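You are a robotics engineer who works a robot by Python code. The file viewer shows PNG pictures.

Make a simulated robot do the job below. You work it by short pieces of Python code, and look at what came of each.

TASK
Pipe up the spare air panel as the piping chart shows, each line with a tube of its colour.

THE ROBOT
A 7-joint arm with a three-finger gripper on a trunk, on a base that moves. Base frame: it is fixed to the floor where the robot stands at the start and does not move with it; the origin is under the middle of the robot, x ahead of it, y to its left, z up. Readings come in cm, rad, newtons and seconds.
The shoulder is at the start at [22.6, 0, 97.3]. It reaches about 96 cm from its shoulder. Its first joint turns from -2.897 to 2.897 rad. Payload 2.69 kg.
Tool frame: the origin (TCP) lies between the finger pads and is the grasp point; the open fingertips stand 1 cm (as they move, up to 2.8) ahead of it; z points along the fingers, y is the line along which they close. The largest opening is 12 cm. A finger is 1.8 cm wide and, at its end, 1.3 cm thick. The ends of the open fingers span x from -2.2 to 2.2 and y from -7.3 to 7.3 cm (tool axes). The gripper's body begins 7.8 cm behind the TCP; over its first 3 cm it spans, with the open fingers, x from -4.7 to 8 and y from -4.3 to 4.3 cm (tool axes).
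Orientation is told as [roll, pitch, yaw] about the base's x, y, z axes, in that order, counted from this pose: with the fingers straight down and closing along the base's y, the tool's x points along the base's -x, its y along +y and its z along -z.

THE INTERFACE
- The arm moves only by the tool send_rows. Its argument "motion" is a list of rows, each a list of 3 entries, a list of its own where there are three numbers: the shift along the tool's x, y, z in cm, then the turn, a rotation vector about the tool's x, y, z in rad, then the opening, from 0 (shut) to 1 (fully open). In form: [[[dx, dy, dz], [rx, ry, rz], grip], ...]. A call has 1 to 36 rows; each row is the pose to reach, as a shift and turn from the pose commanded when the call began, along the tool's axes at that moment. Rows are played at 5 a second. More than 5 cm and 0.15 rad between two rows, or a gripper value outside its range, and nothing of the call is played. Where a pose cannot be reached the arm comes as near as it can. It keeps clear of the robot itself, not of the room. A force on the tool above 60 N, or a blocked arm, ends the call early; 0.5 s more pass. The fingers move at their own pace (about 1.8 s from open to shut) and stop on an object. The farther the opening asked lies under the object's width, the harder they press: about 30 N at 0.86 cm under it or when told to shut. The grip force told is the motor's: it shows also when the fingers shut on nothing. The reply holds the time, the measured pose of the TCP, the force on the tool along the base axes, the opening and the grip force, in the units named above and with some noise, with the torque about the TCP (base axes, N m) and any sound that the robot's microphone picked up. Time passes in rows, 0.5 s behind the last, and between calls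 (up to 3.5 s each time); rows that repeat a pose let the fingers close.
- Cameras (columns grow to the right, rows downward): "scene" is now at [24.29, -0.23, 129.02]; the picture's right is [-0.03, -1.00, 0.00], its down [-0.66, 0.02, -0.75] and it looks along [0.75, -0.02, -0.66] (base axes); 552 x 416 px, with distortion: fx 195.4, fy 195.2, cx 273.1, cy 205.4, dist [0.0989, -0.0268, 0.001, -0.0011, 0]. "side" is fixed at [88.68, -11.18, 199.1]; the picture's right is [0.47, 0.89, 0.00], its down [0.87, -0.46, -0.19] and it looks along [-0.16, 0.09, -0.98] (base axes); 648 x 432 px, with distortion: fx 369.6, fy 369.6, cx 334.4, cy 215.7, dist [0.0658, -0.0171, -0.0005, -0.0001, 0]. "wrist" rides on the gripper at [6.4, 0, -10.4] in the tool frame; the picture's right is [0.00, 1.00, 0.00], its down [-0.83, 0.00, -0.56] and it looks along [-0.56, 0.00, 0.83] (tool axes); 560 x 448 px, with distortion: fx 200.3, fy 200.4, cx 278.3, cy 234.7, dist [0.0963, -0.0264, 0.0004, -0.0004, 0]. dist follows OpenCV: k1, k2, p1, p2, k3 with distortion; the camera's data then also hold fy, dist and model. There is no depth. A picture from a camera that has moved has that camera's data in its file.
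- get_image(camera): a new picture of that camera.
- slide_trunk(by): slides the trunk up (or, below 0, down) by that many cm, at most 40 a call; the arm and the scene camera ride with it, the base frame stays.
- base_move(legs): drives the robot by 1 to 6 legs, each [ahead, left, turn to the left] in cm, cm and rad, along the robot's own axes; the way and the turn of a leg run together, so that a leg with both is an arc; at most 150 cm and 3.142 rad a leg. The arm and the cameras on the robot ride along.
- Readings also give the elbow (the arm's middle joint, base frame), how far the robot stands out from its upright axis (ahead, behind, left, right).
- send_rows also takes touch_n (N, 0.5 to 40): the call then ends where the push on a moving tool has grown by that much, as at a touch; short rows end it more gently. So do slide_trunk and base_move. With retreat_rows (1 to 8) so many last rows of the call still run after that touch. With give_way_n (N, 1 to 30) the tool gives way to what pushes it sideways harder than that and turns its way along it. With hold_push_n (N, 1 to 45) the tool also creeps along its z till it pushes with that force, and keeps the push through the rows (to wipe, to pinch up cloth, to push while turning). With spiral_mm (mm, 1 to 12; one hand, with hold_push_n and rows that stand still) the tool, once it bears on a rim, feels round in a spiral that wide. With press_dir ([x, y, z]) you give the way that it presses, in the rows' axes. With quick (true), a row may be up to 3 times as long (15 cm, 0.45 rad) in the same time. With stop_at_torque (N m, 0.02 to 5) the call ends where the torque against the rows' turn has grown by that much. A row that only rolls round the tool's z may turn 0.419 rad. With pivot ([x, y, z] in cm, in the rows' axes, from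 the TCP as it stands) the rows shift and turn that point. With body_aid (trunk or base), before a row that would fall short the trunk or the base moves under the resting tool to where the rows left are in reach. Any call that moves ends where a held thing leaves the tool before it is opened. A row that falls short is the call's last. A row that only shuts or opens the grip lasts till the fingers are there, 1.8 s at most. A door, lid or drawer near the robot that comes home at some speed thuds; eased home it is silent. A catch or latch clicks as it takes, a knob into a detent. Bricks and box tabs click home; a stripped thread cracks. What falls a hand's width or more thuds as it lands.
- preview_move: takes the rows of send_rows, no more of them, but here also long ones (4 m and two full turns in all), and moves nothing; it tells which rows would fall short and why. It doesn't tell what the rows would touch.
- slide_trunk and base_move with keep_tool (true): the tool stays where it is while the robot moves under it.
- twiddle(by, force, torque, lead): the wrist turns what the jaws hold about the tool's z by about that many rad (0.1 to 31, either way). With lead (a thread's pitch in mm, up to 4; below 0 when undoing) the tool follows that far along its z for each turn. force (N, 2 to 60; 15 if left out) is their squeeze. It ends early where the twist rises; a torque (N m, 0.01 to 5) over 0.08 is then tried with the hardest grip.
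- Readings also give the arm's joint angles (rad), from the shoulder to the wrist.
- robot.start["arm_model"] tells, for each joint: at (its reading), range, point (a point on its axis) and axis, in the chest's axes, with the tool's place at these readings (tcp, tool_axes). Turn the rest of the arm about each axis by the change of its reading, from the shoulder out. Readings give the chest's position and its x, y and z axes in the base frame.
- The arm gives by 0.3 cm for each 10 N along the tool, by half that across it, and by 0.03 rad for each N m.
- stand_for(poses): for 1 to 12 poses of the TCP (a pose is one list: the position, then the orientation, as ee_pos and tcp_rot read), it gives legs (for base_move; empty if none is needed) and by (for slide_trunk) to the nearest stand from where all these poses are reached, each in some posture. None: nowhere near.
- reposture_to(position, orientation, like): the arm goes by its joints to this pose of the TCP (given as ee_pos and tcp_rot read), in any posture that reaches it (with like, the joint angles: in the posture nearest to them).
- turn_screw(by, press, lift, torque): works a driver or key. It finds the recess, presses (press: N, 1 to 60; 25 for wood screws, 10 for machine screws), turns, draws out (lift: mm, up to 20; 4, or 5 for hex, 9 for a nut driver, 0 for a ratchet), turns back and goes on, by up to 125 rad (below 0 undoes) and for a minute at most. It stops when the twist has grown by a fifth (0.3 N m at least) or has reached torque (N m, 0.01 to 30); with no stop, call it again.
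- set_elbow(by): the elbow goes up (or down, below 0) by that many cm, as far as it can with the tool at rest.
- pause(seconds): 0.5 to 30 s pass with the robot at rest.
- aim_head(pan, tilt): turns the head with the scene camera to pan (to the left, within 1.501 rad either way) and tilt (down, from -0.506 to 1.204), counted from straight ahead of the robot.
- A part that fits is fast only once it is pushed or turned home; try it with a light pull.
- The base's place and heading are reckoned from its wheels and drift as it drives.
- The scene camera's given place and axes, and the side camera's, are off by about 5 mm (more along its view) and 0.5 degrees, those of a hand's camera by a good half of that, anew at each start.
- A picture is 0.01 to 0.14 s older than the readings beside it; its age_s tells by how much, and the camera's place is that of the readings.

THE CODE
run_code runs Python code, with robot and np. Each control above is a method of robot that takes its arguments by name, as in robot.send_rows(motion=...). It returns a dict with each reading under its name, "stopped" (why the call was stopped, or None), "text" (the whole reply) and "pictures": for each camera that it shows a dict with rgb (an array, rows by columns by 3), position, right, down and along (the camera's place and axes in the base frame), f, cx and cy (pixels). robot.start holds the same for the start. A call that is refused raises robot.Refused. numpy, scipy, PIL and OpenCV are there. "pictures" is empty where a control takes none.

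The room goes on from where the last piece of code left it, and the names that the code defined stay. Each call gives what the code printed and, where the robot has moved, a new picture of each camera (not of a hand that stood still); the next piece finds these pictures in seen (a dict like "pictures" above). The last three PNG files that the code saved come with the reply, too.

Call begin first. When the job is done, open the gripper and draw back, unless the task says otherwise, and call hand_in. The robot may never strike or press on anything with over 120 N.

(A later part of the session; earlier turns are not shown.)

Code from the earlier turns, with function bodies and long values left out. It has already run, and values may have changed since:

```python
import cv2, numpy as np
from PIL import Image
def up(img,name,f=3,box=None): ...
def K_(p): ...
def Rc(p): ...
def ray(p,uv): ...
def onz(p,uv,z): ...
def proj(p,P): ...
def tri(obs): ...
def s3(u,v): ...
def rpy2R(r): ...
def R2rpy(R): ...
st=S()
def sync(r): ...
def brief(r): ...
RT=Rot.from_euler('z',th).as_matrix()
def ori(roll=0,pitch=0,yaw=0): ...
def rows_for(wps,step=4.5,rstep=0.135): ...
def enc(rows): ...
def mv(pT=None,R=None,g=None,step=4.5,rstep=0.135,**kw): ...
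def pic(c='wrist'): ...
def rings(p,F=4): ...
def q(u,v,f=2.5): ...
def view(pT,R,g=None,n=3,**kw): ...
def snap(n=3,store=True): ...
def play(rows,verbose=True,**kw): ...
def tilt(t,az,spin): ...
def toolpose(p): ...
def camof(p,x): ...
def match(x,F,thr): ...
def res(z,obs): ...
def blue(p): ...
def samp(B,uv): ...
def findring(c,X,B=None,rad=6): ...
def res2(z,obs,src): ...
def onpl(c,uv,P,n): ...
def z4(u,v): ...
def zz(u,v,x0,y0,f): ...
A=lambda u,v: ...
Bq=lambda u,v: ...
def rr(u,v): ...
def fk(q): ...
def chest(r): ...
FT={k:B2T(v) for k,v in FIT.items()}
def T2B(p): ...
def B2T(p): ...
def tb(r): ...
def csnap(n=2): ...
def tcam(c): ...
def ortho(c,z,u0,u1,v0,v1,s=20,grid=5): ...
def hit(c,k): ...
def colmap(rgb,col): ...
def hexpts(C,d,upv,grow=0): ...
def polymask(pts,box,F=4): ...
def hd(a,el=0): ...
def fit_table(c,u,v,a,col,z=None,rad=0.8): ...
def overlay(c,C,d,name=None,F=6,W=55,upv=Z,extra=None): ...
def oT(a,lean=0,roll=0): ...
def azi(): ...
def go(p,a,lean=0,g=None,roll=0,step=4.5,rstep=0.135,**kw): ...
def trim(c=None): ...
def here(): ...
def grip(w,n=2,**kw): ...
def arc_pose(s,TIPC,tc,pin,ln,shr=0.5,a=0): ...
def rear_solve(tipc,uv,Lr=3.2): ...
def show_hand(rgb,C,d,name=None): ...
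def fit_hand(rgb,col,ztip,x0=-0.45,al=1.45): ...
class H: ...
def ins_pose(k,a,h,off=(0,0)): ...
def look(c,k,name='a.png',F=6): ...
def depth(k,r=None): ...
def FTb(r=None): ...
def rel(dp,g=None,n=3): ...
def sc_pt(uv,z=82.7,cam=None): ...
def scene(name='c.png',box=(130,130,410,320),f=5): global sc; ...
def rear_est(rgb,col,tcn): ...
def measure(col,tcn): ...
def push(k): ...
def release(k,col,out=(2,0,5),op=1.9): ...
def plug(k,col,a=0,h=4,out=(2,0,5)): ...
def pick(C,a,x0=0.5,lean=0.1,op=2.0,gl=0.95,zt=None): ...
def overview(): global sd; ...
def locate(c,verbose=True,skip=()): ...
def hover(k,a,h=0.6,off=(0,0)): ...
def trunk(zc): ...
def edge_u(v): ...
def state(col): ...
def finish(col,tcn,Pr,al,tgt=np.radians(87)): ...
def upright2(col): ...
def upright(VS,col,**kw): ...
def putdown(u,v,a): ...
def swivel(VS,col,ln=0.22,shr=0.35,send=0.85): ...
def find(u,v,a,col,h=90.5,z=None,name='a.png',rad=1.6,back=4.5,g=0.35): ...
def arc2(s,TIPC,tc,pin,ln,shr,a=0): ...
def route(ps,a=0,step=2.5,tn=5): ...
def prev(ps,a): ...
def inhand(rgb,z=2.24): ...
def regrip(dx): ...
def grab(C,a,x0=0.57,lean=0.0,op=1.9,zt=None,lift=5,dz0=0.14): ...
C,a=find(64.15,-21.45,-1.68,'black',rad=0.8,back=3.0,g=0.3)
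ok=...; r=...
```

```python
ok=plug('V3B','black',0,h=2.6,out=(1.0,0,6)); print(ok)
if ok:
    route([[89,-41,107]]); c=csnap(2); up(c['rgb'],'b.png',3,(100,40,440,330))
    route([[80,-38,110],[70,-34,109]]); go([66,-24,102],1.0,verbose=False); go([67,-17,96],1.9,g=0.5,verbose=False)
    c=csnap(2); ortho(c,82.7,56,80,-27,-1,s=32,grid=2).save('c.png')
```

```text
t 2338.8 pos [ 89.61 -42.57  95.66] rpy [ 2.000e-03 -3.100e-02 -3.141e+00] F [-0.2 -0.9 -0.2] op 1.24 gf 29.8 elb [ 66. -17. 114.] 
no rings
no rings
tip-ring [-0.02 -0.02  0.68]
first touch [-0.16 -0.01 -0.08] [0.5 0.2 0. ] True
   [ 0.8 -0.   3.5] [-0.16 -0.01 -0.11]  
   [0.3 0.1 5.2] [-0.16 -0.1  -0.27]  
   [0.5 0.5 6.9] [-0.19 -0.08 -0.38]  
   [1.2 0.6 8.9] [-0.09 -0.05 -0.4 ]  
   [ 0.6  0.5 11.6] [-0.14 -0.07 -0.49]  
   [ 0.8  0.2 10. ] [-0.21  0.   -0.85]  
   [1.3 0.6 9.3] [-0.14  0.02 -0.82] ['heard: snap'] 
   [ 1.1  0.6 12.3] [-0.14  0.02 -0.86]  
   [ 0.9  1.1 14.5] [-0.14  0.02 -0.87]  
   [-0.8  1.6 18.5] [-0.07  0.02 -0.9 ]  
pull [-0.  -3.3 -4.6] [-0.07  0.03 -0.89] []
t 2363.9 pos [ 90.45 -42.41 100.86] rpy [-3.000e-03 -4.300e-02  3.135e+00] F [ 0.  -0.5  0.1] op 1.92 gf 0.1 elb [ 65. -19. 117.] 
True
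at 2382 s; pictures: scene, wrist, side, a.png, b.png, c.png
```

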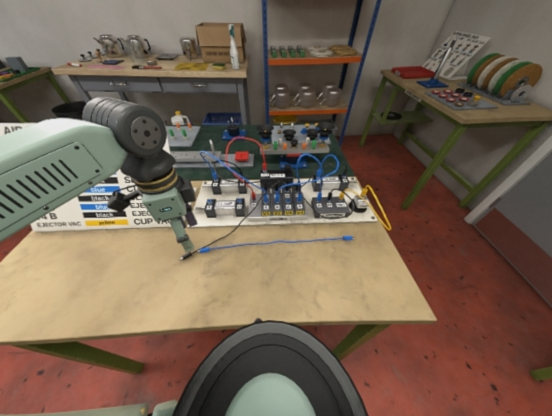

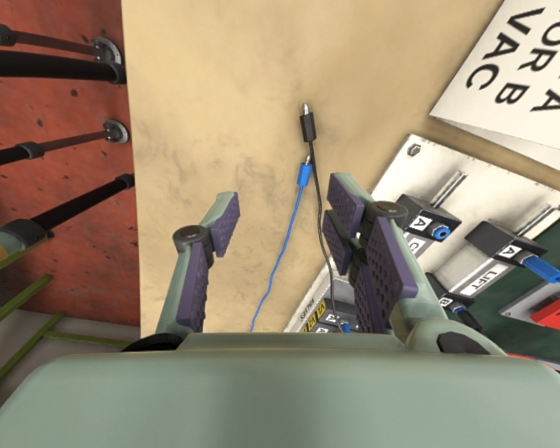

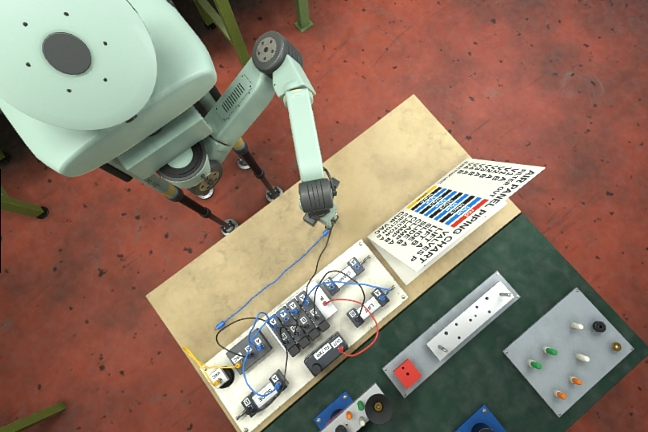

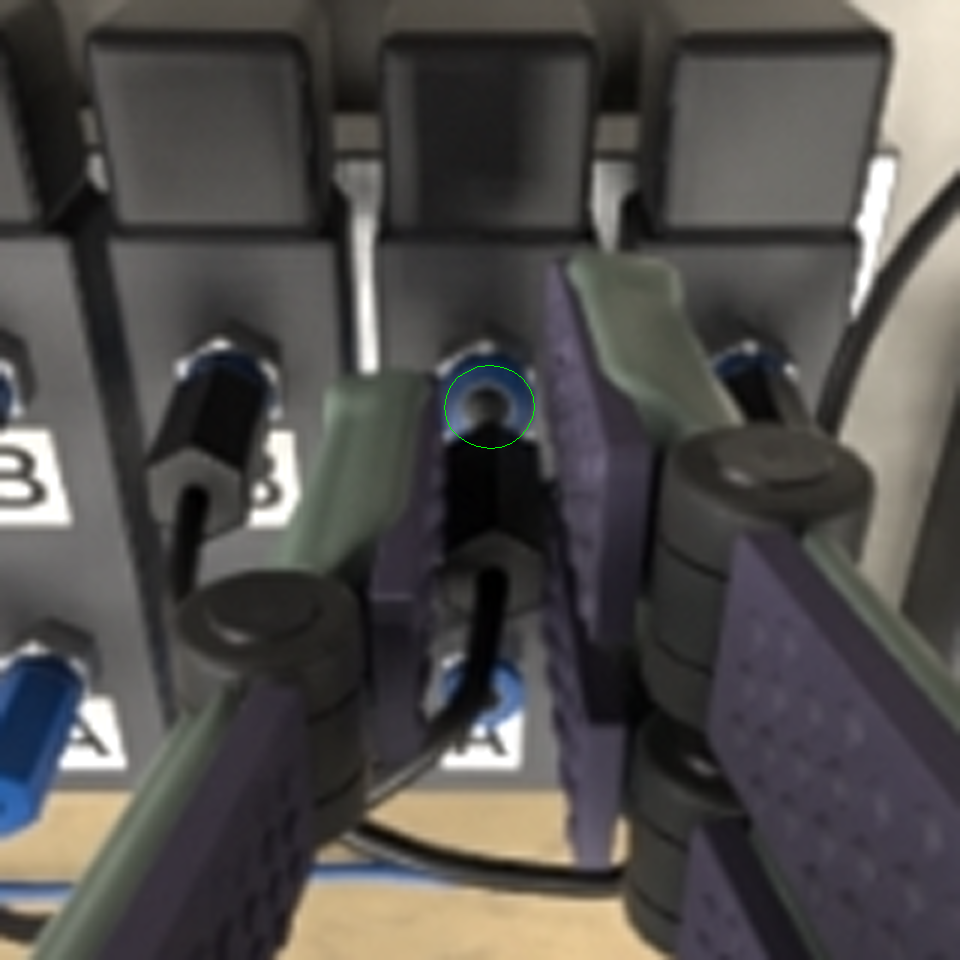

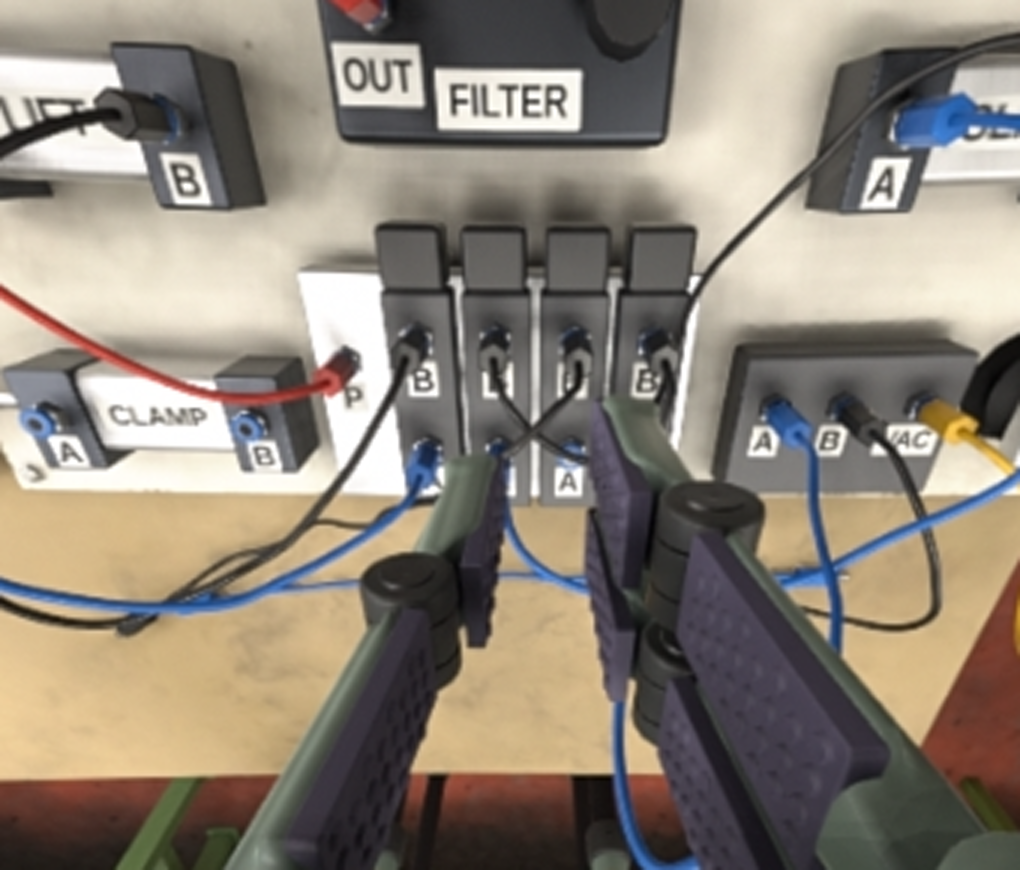

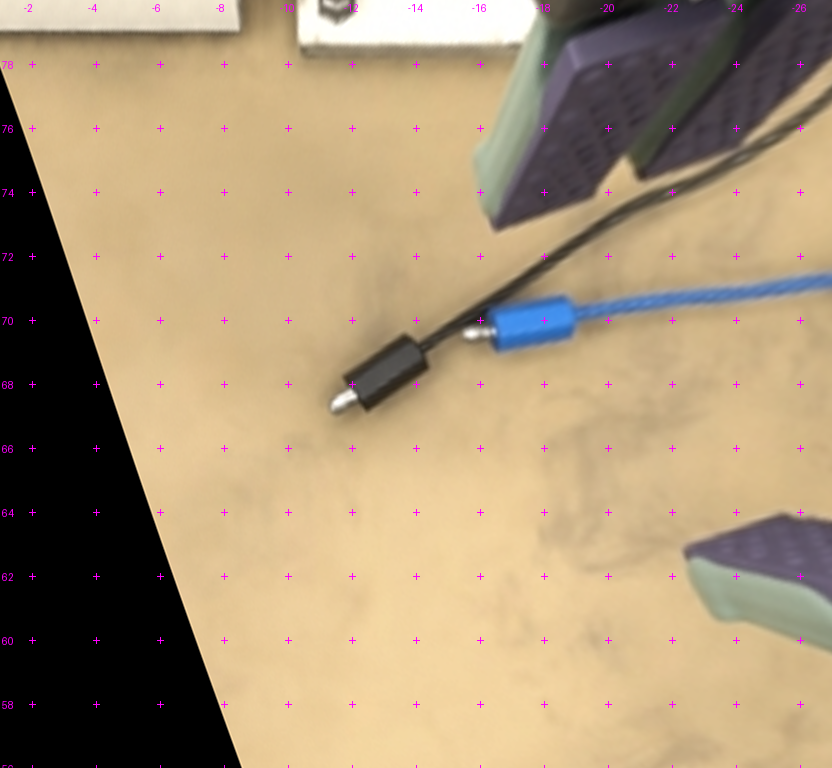

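```python
go([66,-22,104],0,g=0.5,verbose=False); cs=[]
for p,ln in(([72,-23,108],0.45),([72,-23,99],0.45)):
    pass
route([[70,-24,110]])
for p in([78,-24,112],[84,-24,112]):
    r=go(p,0,0,step=2,touch_n=4,verbose=False); robot.pause(seconds=0.6); cs.append(csnap(2)); print(st.ok,np.round(cs[-1]['position'],1))
ims=[np.array(ortho(c,98,72,98,-38,-10,s=22,grid=2)) for c in cs]
Image.fromarray(np.hstack(ims)).save('a.png')
```

```text
True [ 83.8 -23.8 122.4]
True [ 90.1 -23.6 122.5]
at 2399 s; pictures: scene, wrist, side, a.png
```

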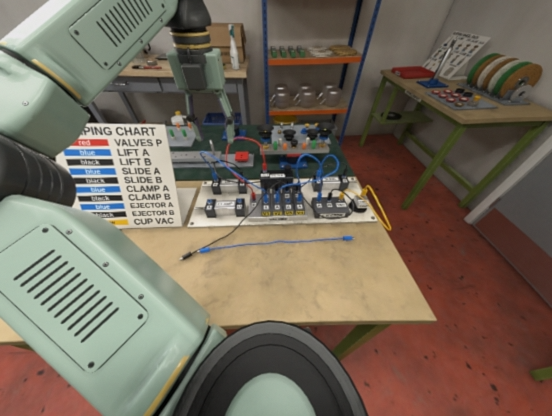

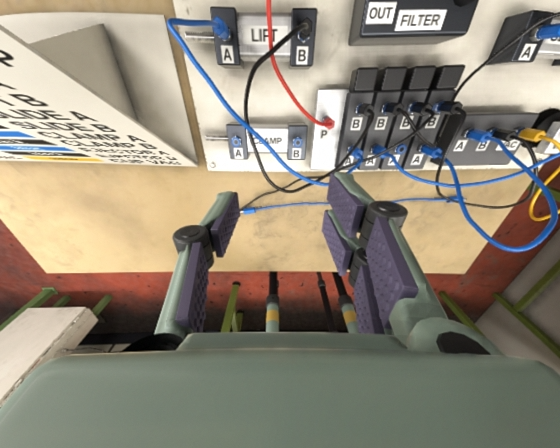

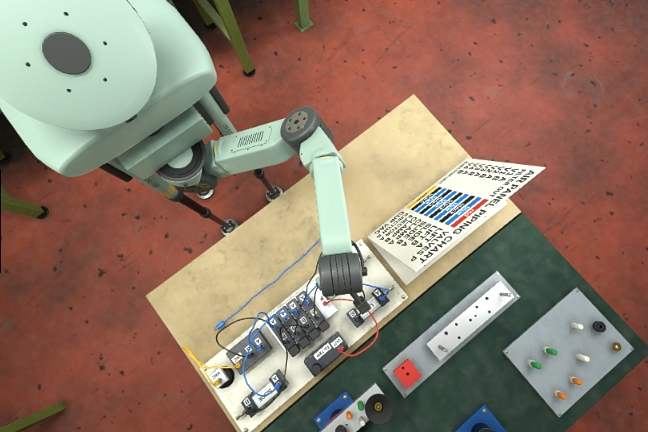

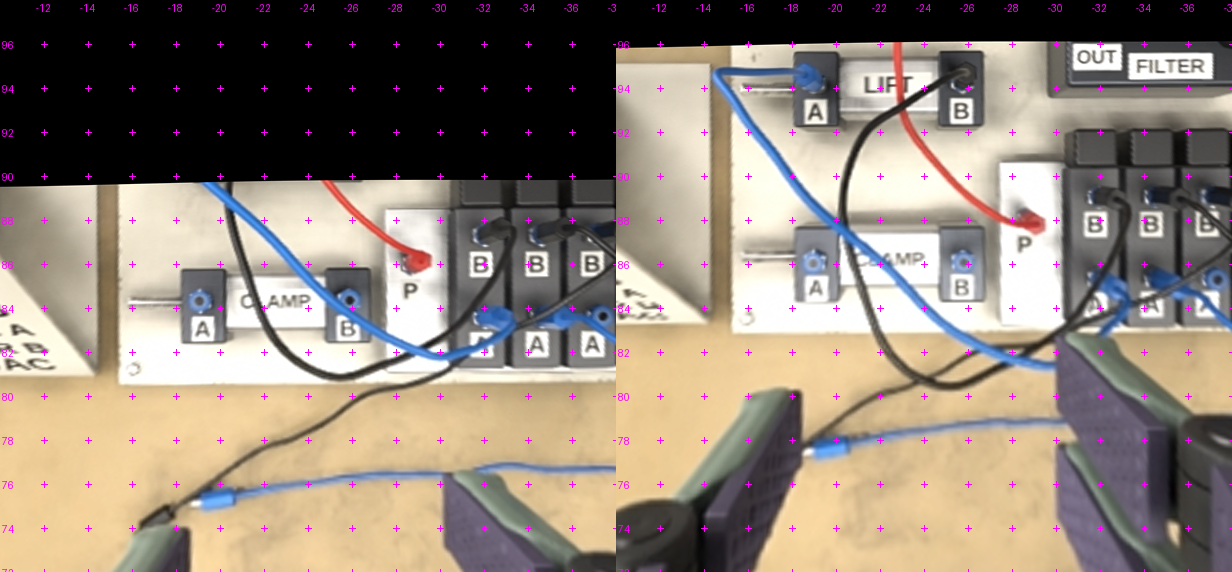

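```python
route([[70,-22,111]]); go([67,-20,102],1.0,g=0.3,verbose=False); go([68,-16,95],2.1,verbose=False)
C,a=find(68.35,-13.05,2.17,'black',rad=0.8,back=2.5,g=0.3)
ok=grab(C,a,x0=0.6); print(ok)
if ok:
    x,y=inhand(H.ref0,H.C0[2]); H.C0[0]=0.5*(H.C0[0]+x+0.04)
    go([68,-16,90.5],1.3,step=2,verbose=False); go([70,-19,90.5],0.5,step=2,verbose=False); r=go([73.5,-20.0,89.5],0,step=1.5,touch_n=4)
    scene('c.png',(170,170,350,300),6)
```

```text
sleeve [ 68.34 -13.08   2.2 ] score 0.68 q [-1.696, 1.908, 1.419, 2.14, 1.206, 1.515, -2.621]
table touch 0.02
in hand [ 0.72 -0.03  2.24] open 1.38 gf 29.7
open 1.38 by picture [  0.5  165.07]
True
t 2428.8 pos [ 73.64 -20.05  89.44] rpy [ 0.    -0.006  3.138] F [ 0.1 -0.1 -0.2] op 1.38 gf 29.9 elb [ 44.  -1. 108.]
at 2429 s; pictures: scene, wrist, side, a.png, b.png, c.png
```

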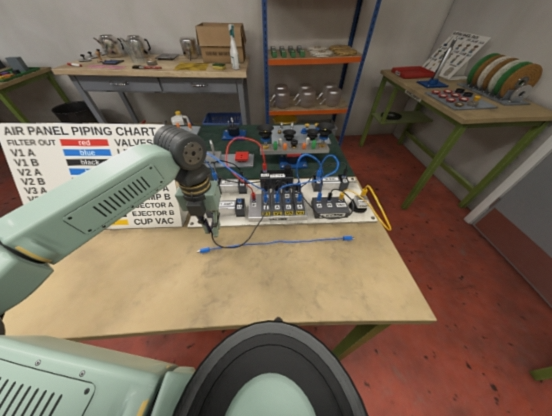

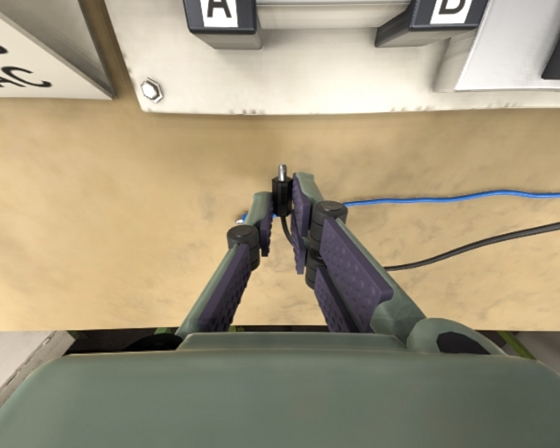

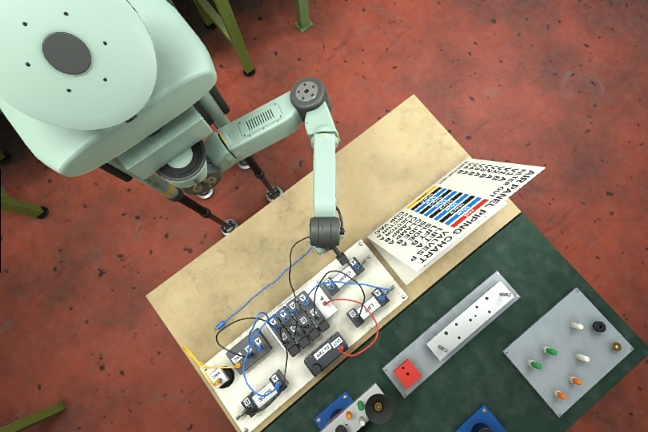

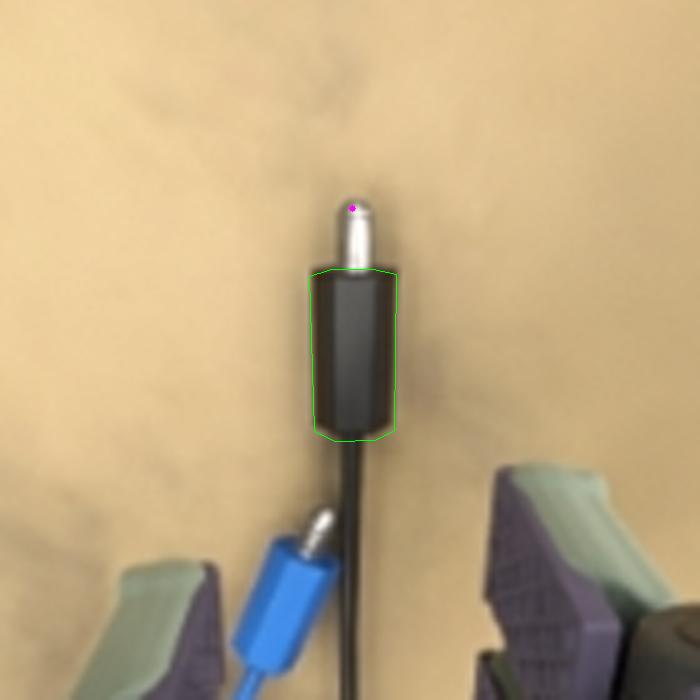

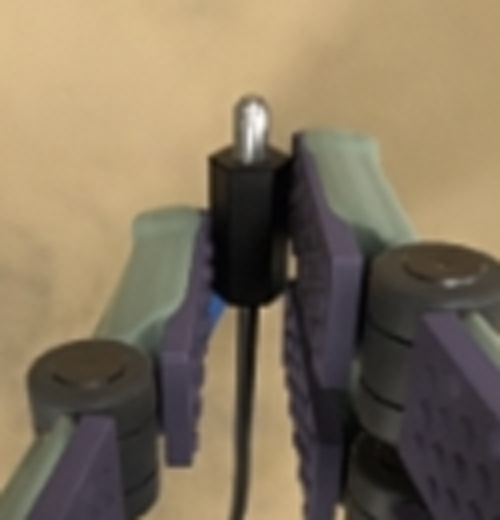

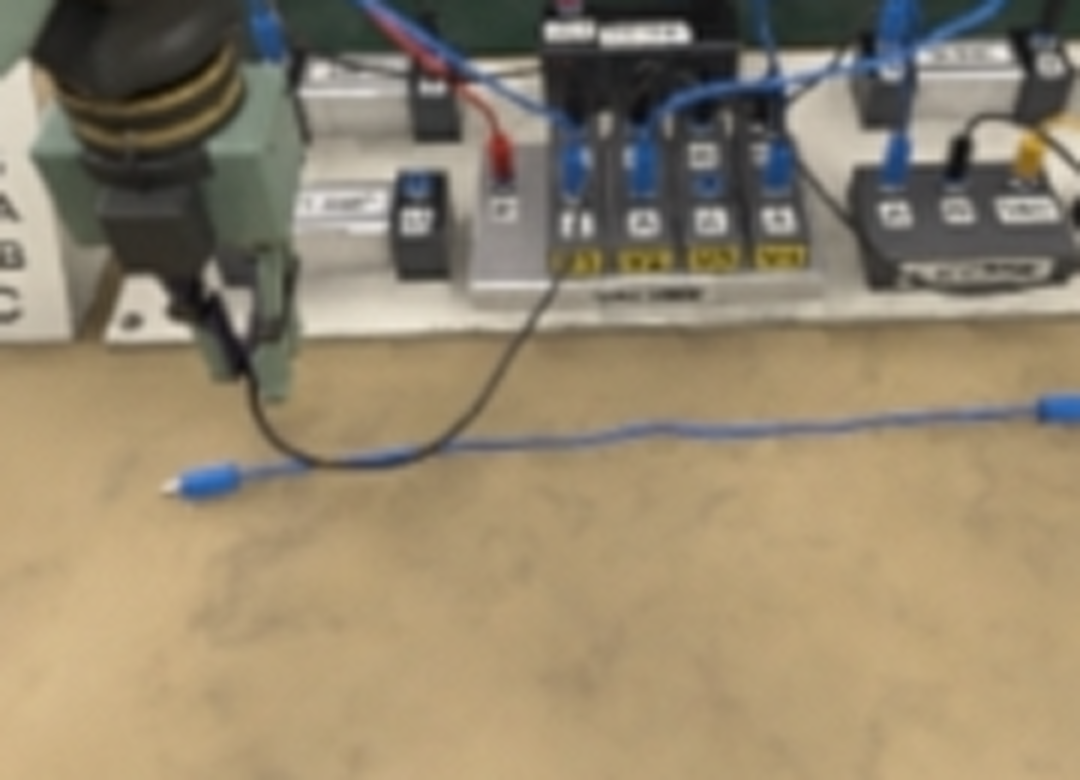

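```python
ok=upright(-20.0,'black'); print(ok)
if ok:
    ok=route([[73,-21,91],[72,-26.5,95.5]],step=2)
    if ok:
        p,ln=ins_pose('CB',0,2.2); r=go(p,0,ln,step=0.8,rstep=0.08,touch_n=4); print(robot.pause(seconds=1)['mean force'])
    c=csnap(2); up(c['rgb'],'c.png',4,(160,70,400,290))
```

```text
floor 0.13 wall -0.04 gf 12.7 tip height 0.46  F [-7.9 -0.3  1.7] 1.21 F [-6.9 -0.4  4.3] 1.21 F [-4.6 -1.1  4.4] 1.21
tip [0.51 0.01 4.74] rear [-0.67  0.    1.77] al 68 g 5.1 F [-3.6  0.5  7.8] 1.21
tip [-0.43  0.    4.2 ] rear [-0.78  0.    1.02] al 84 g 5.3 F [-0.5 -0.2  7.8] 1.21
ztip 4.52 x -0.53 wall x -0.43 al 84.7 [3.8 5.1] open 1.21
tip [-0.45  0.    4.47] al 84.2 agree True
True
t 2471.5 pos [ 85.4  -26.63  95.14] rpy [ 2.000e-03 -9.800e-02  3.141e+00] F [-0.6  0.6 -0.3] op 1.21 gf 29.7 elb [ 57.  -8. 114.] 
[-0.32, 0.18, 0.28]
at 2474 s; pictures: scene, wrist, side, b.png, a.png, c.png
```

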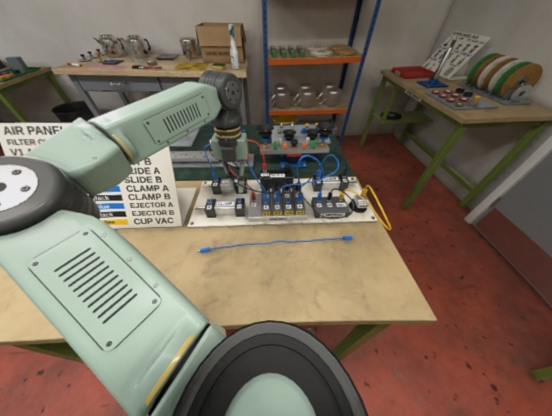

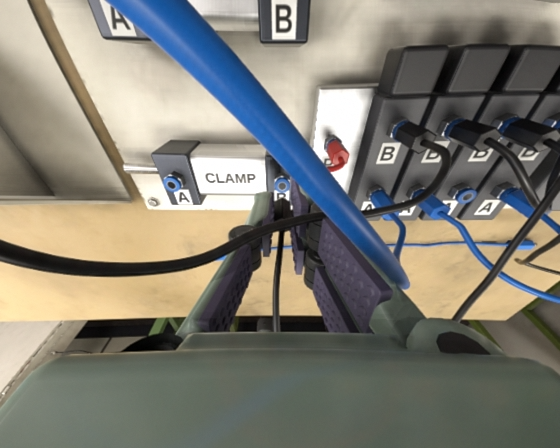

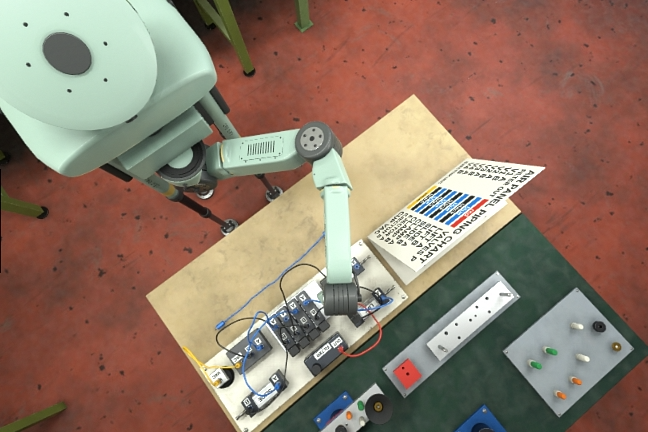

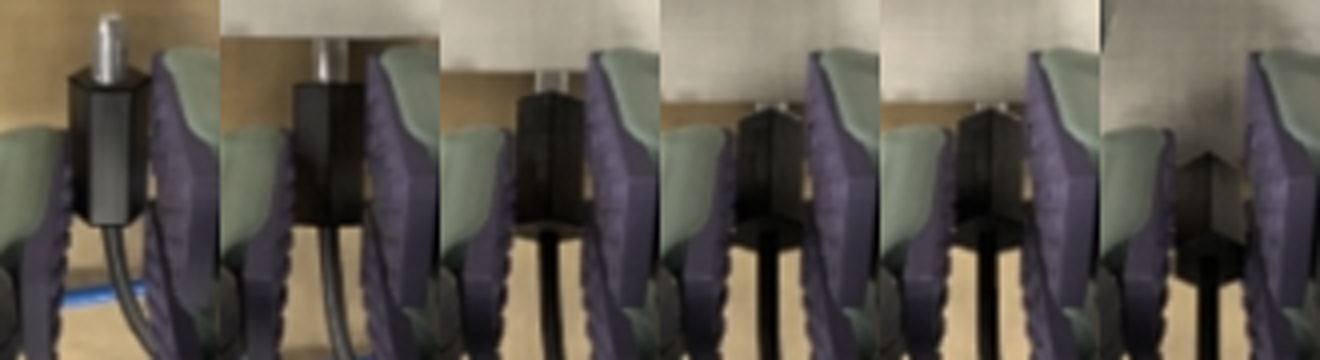

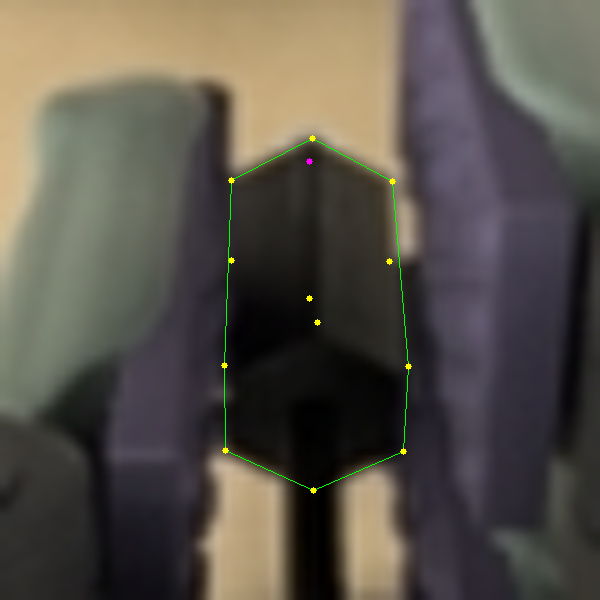

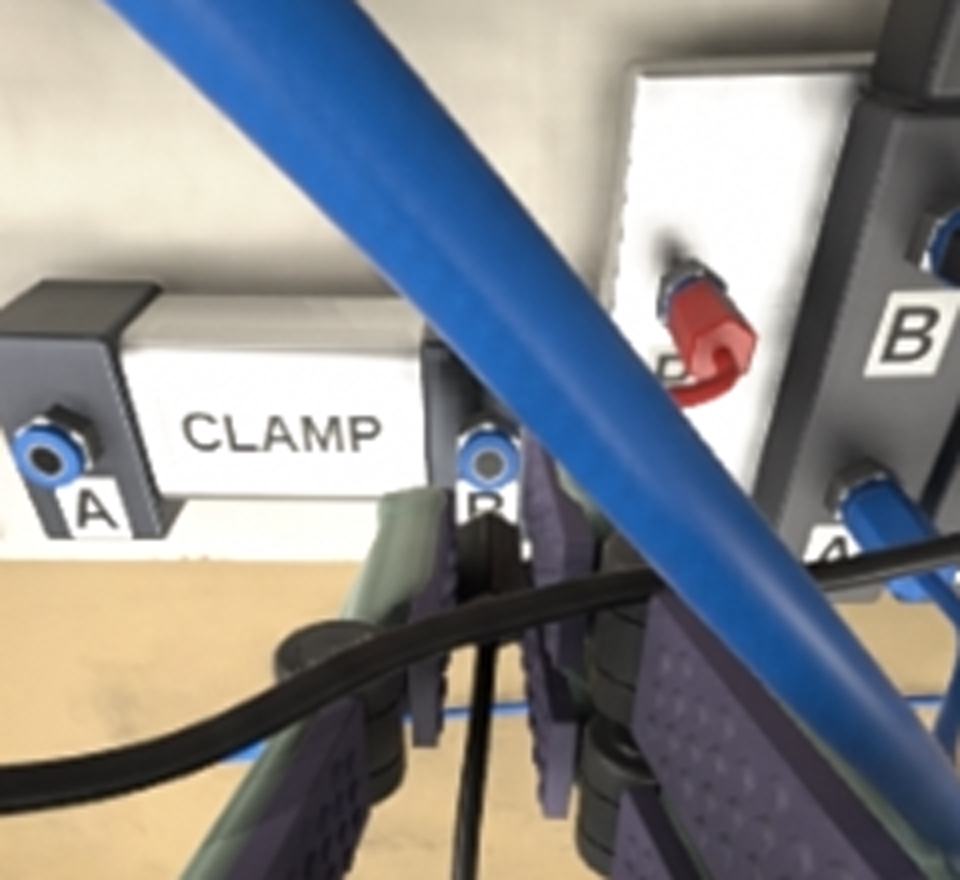

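```python
def hover(k,a,h=0.6,off=(0,0)):
    p,ln=ins_pose(k,a,h,off)
    r=go(p+[0,0,1.3],a,ln,step=0.5,verbose=False,touch_n=5); robot.pause(seconds=0.6)
    if r['stopped']: raise RuntimeError('touch above fitting')
    trim(locate(csnap(3),skip=(k,)))
    r=go(p,a,ln,step=0.4,verbose=False,touch_n=5); robot.pause(seconds=0.6)
    if r['stopped']: raise RuntimeError('touch above fitting')
    c=locate(csnap(3),skip=(k,)); trim(c); e=c['t']+c['R']@H.tip-FT[k]; print('tip-ring',np.round(e,2))
    go(p,a,ln,step=0.6,verbose=False)
    return c
ok=plug('CB','black',0,h=2.0,out=(0,0,6)); print(ok)
scene('c.png',(170,110,390,280),5)
```

```text
t 2474.1 pos [ 85.35 -26.7   94.78] rpy [ 2.000e-03 -9.600e-02  3.141e+00] F [-0.4  0.4  0. ] op 1.21 gf 30.2 elb [ 57.  -8. 114.] 
rings ['V3A', 'CA'] corr [ 0.06 -0.06  0.01] res 0.0
rings ['CA'] corr [ 0.06  0.   -0.01] res 0.1
tip-ring [-0.06 -0.08  0.61]
first touch [-0.13  0.   -0.31] [-0.9  0.8  0. ] True
   [-2.4  0.4  3.9] [-0.13  0.   -0.35]  
   [-3.6  0.1  5.8] [-0.18 -0.04 -0.21]  
   [-1.1  0.7  6.4] [-0.17 -0.06 -0.42]  
   [-0.7  0.6  9.3] [-0.23  0.07 -0.41]  
   [-0.7 -1.1 10.9] [-0.05 -0.09 -0.52]  
   [-0.4  0.1  8.9] [-0.12 -0.12 -0.85] ['heard: snap'] 
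   [ 2.3 -0.8 10.7] [-0.14 -0.04 -0.87]  
   [ 0.6 -1.3 12.7] [-0.14 -0.06 -0.87]  
   [ 2.6  0.3 16.3] [-0.14 -0.05 -0.88]  
pull [-0.6 -2.6 -4.6] [-0.13 -0.06 -0.88] []
t 2498.5 pos [ 85.21 -26.81 100.37] rpy [-1.00e-03 -1.06e-01  3.14e+00] F [-0.1 -0.4 -0.2] op 1.95 gf 0.1 elb [ 57. -10. 117.] 
True
at 2499 s; pictures: scene, wrist, side, a.png, c.png
```

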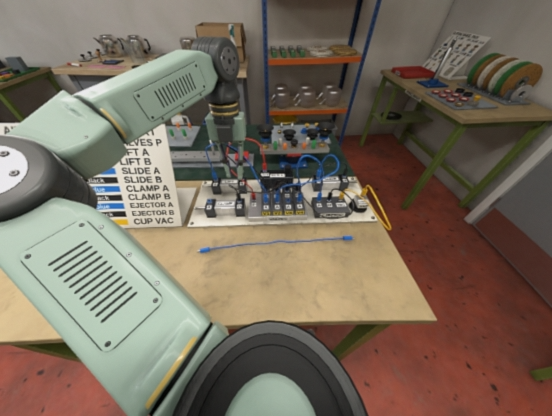

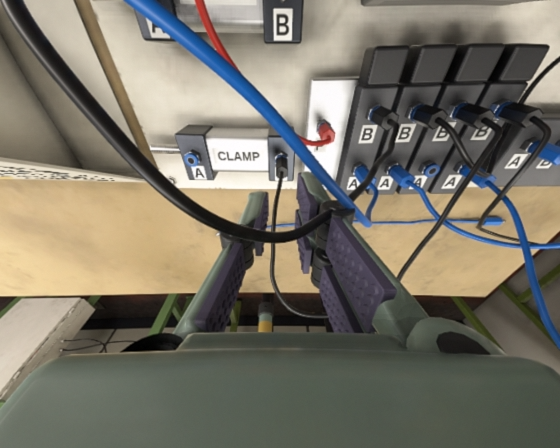

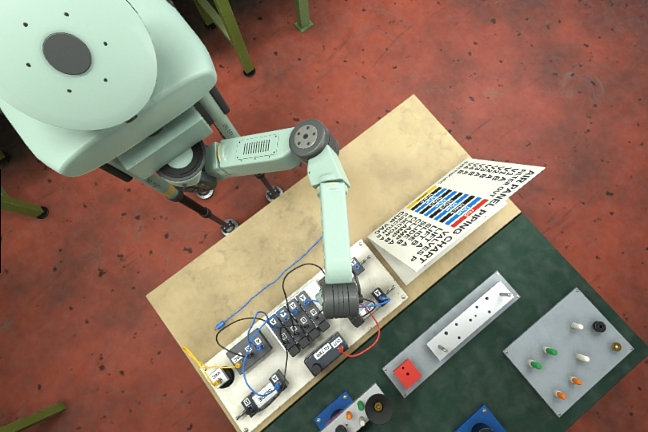

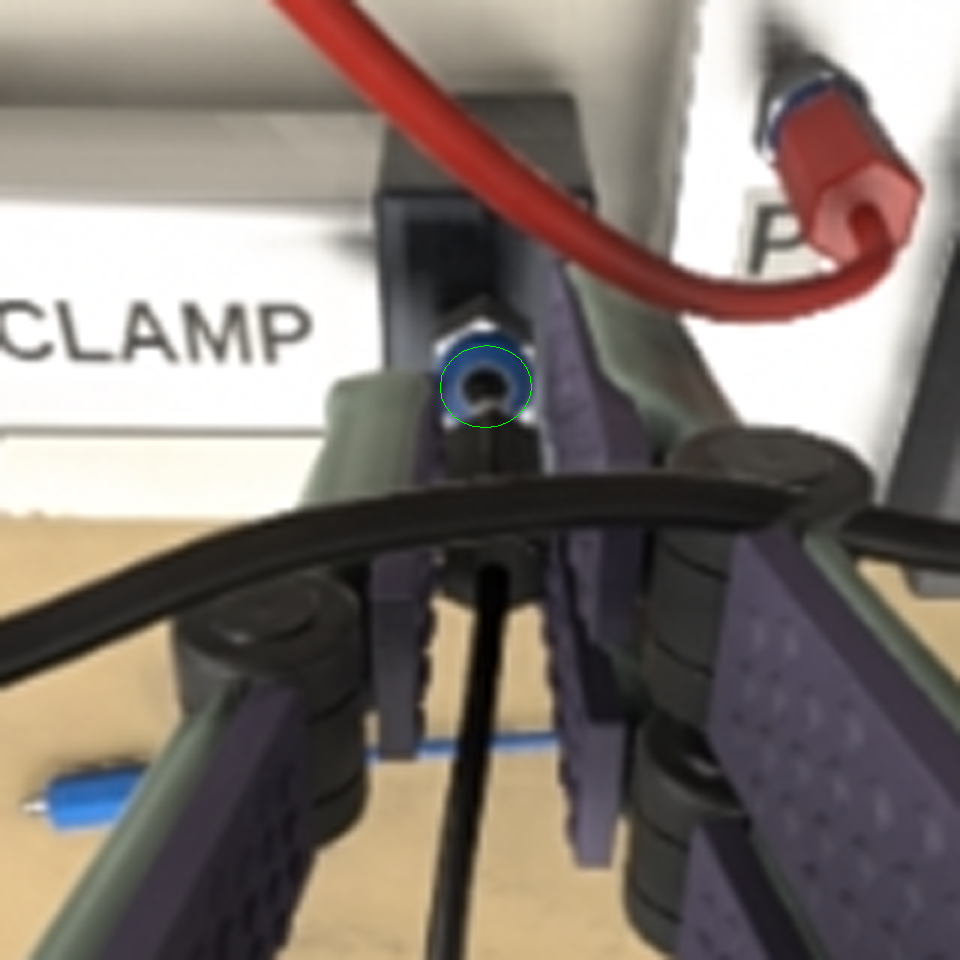

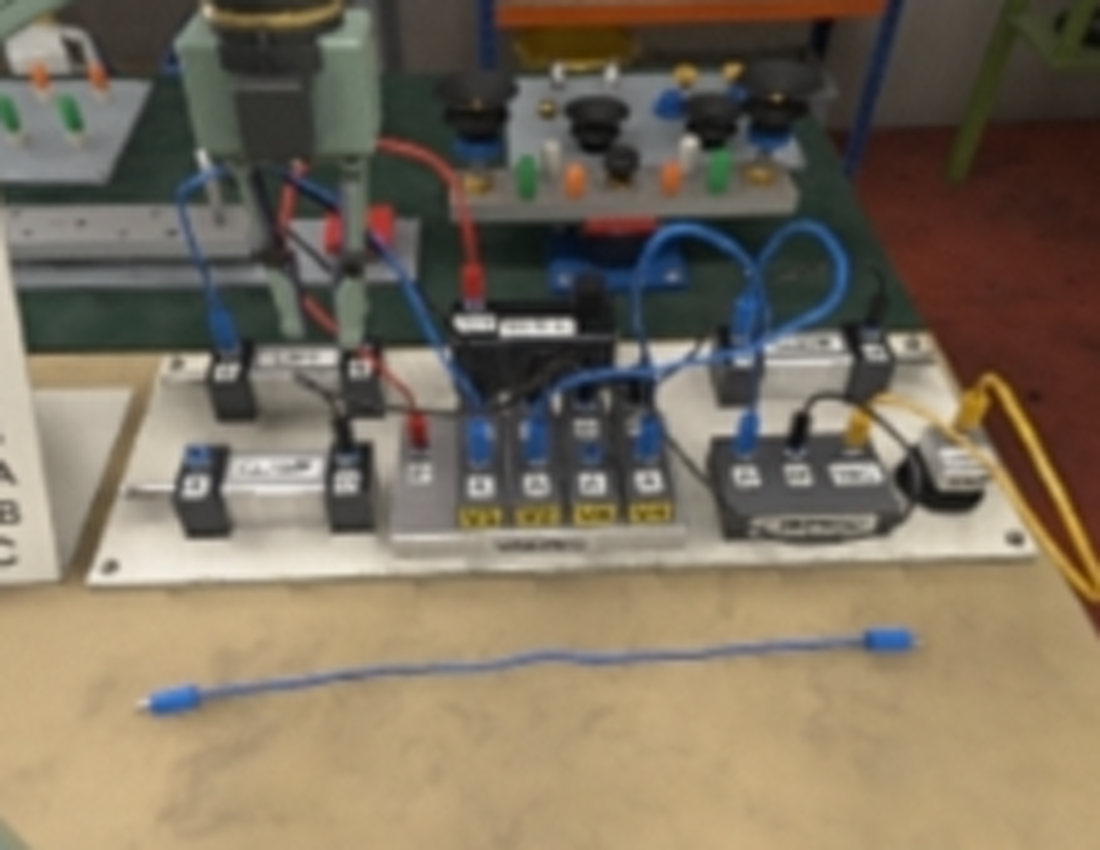

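```python
r=go([79,-26.5,100.6],0,0,step=0.8,touch_n=3); c=csnap(1); up(c['rgb'],'b.png',2,(0,0,560,448))
if not r['stopped']:
    r=go([72,-25,102],0,0,step=1.2,touch_n=3)
overview()
```

```text
t 2501.5 pos [ 78.89 -26.38 100.58] rpy [-3.00e-03  7.00e-03  3.14e+00] F [-0.7 -1.  -1. ] op 1.95 gf 0.0 elb [ 50.  -6. 118.] 
t 2504.1 pos [ 76.04 -25.75 100.98] rpy [-3.00e-03  6.00e-03 -3.14e+00] F [ 0.6 -0.4 -0.4] op 1.95 gf 0.0 elb [ 47.  -5. 117.] STOP stopped in row 4: the force on the tool changed by as much a
at 2504 s; pictures: scene, wrist, side, b.png, a.png, c.png
```

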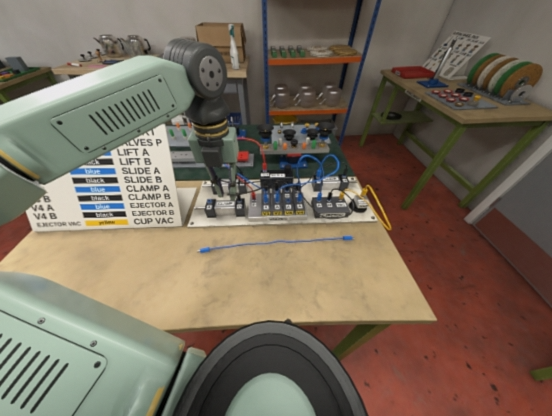

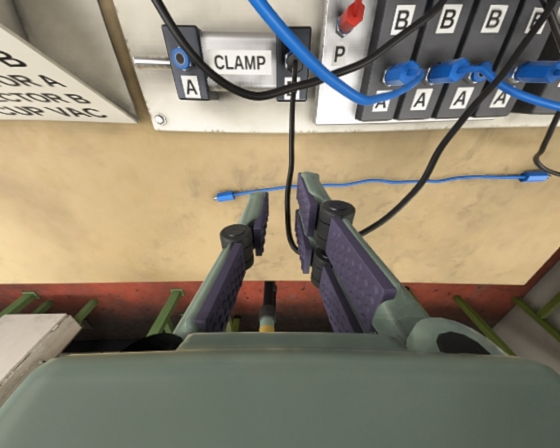

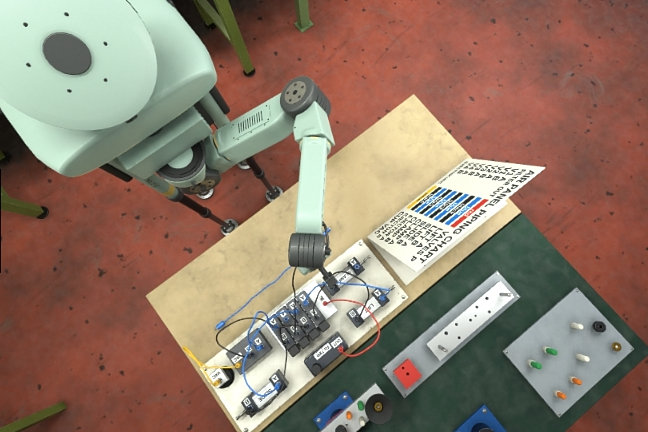

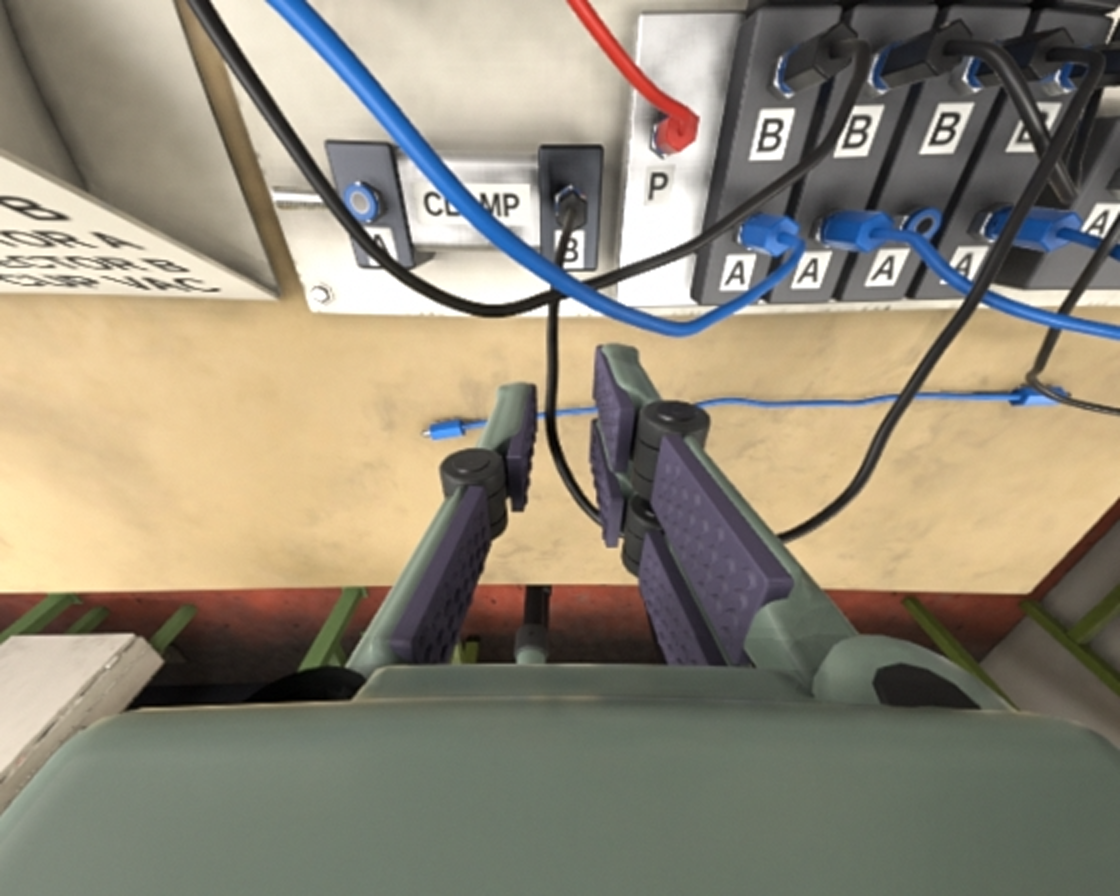

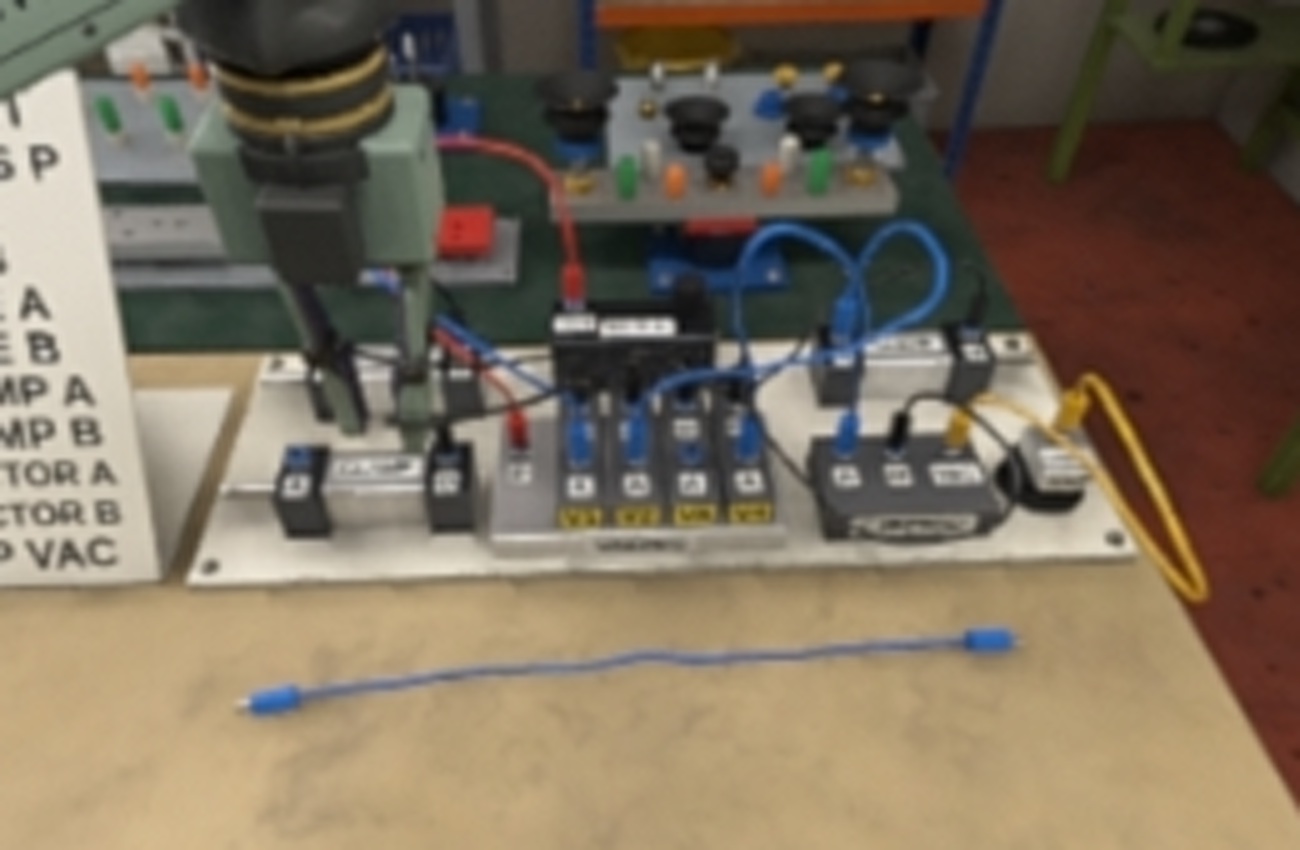

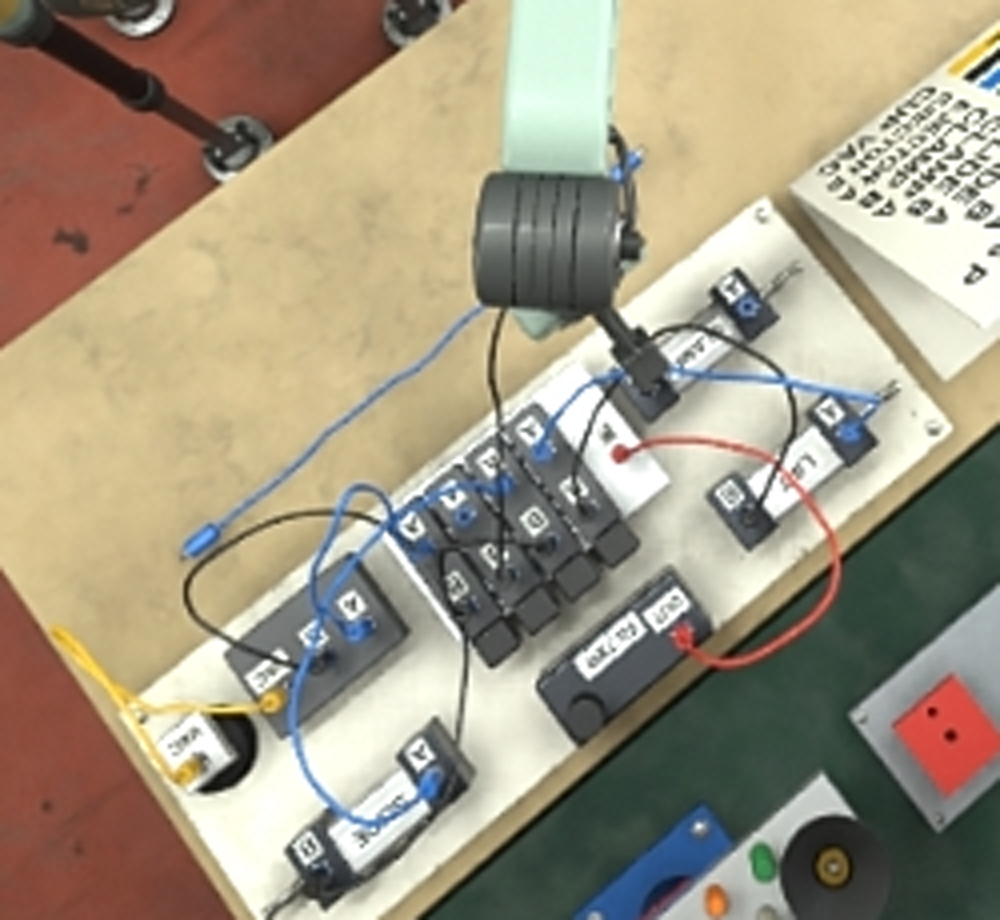

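```python
route([[76,-25,106],[69,-19,105]],step=1.5); go([68,-17,97],1.7,g=0.3,verbose=False)
C,a=find(69.9,-17.65,1.72,'blue',rad=0.8,back=2.0,g=0.3)
ok=grab(C,a,x0=0.3,lift=4); print(ok)
if ok:
    route([[64,-8,89],[61,5,89],[61,22,89]],a=1.65,step=2.5)
    putdown(61,21.5,1.65)
    route([[62,10,96]],a=1.0,step=4); go([66,-11,96],-1.45,g=0.3,verbose=False)
    c=csnap(2); ortho(c,82.7,54,76,-28,-4,s=32,grid=2).save('c.png')
```

```text
stopped/short on the way to [76, -25, 106] at [ 76.2 -25.7 101.8] [ 2.30751599 -0.72482408 -2.9       ] []
>> ['heard: pop']
sleeve [ 69.45 -17.68   1.82] score 0.82 q [-1.616, 1.857, 1.367, 2.197, 1.211, 1.566, -2.323]
table touch 1.11
!!! touched early 1.1099999999999994
False
at 2516 s; pictures: scene, wrist, side, a.png
```

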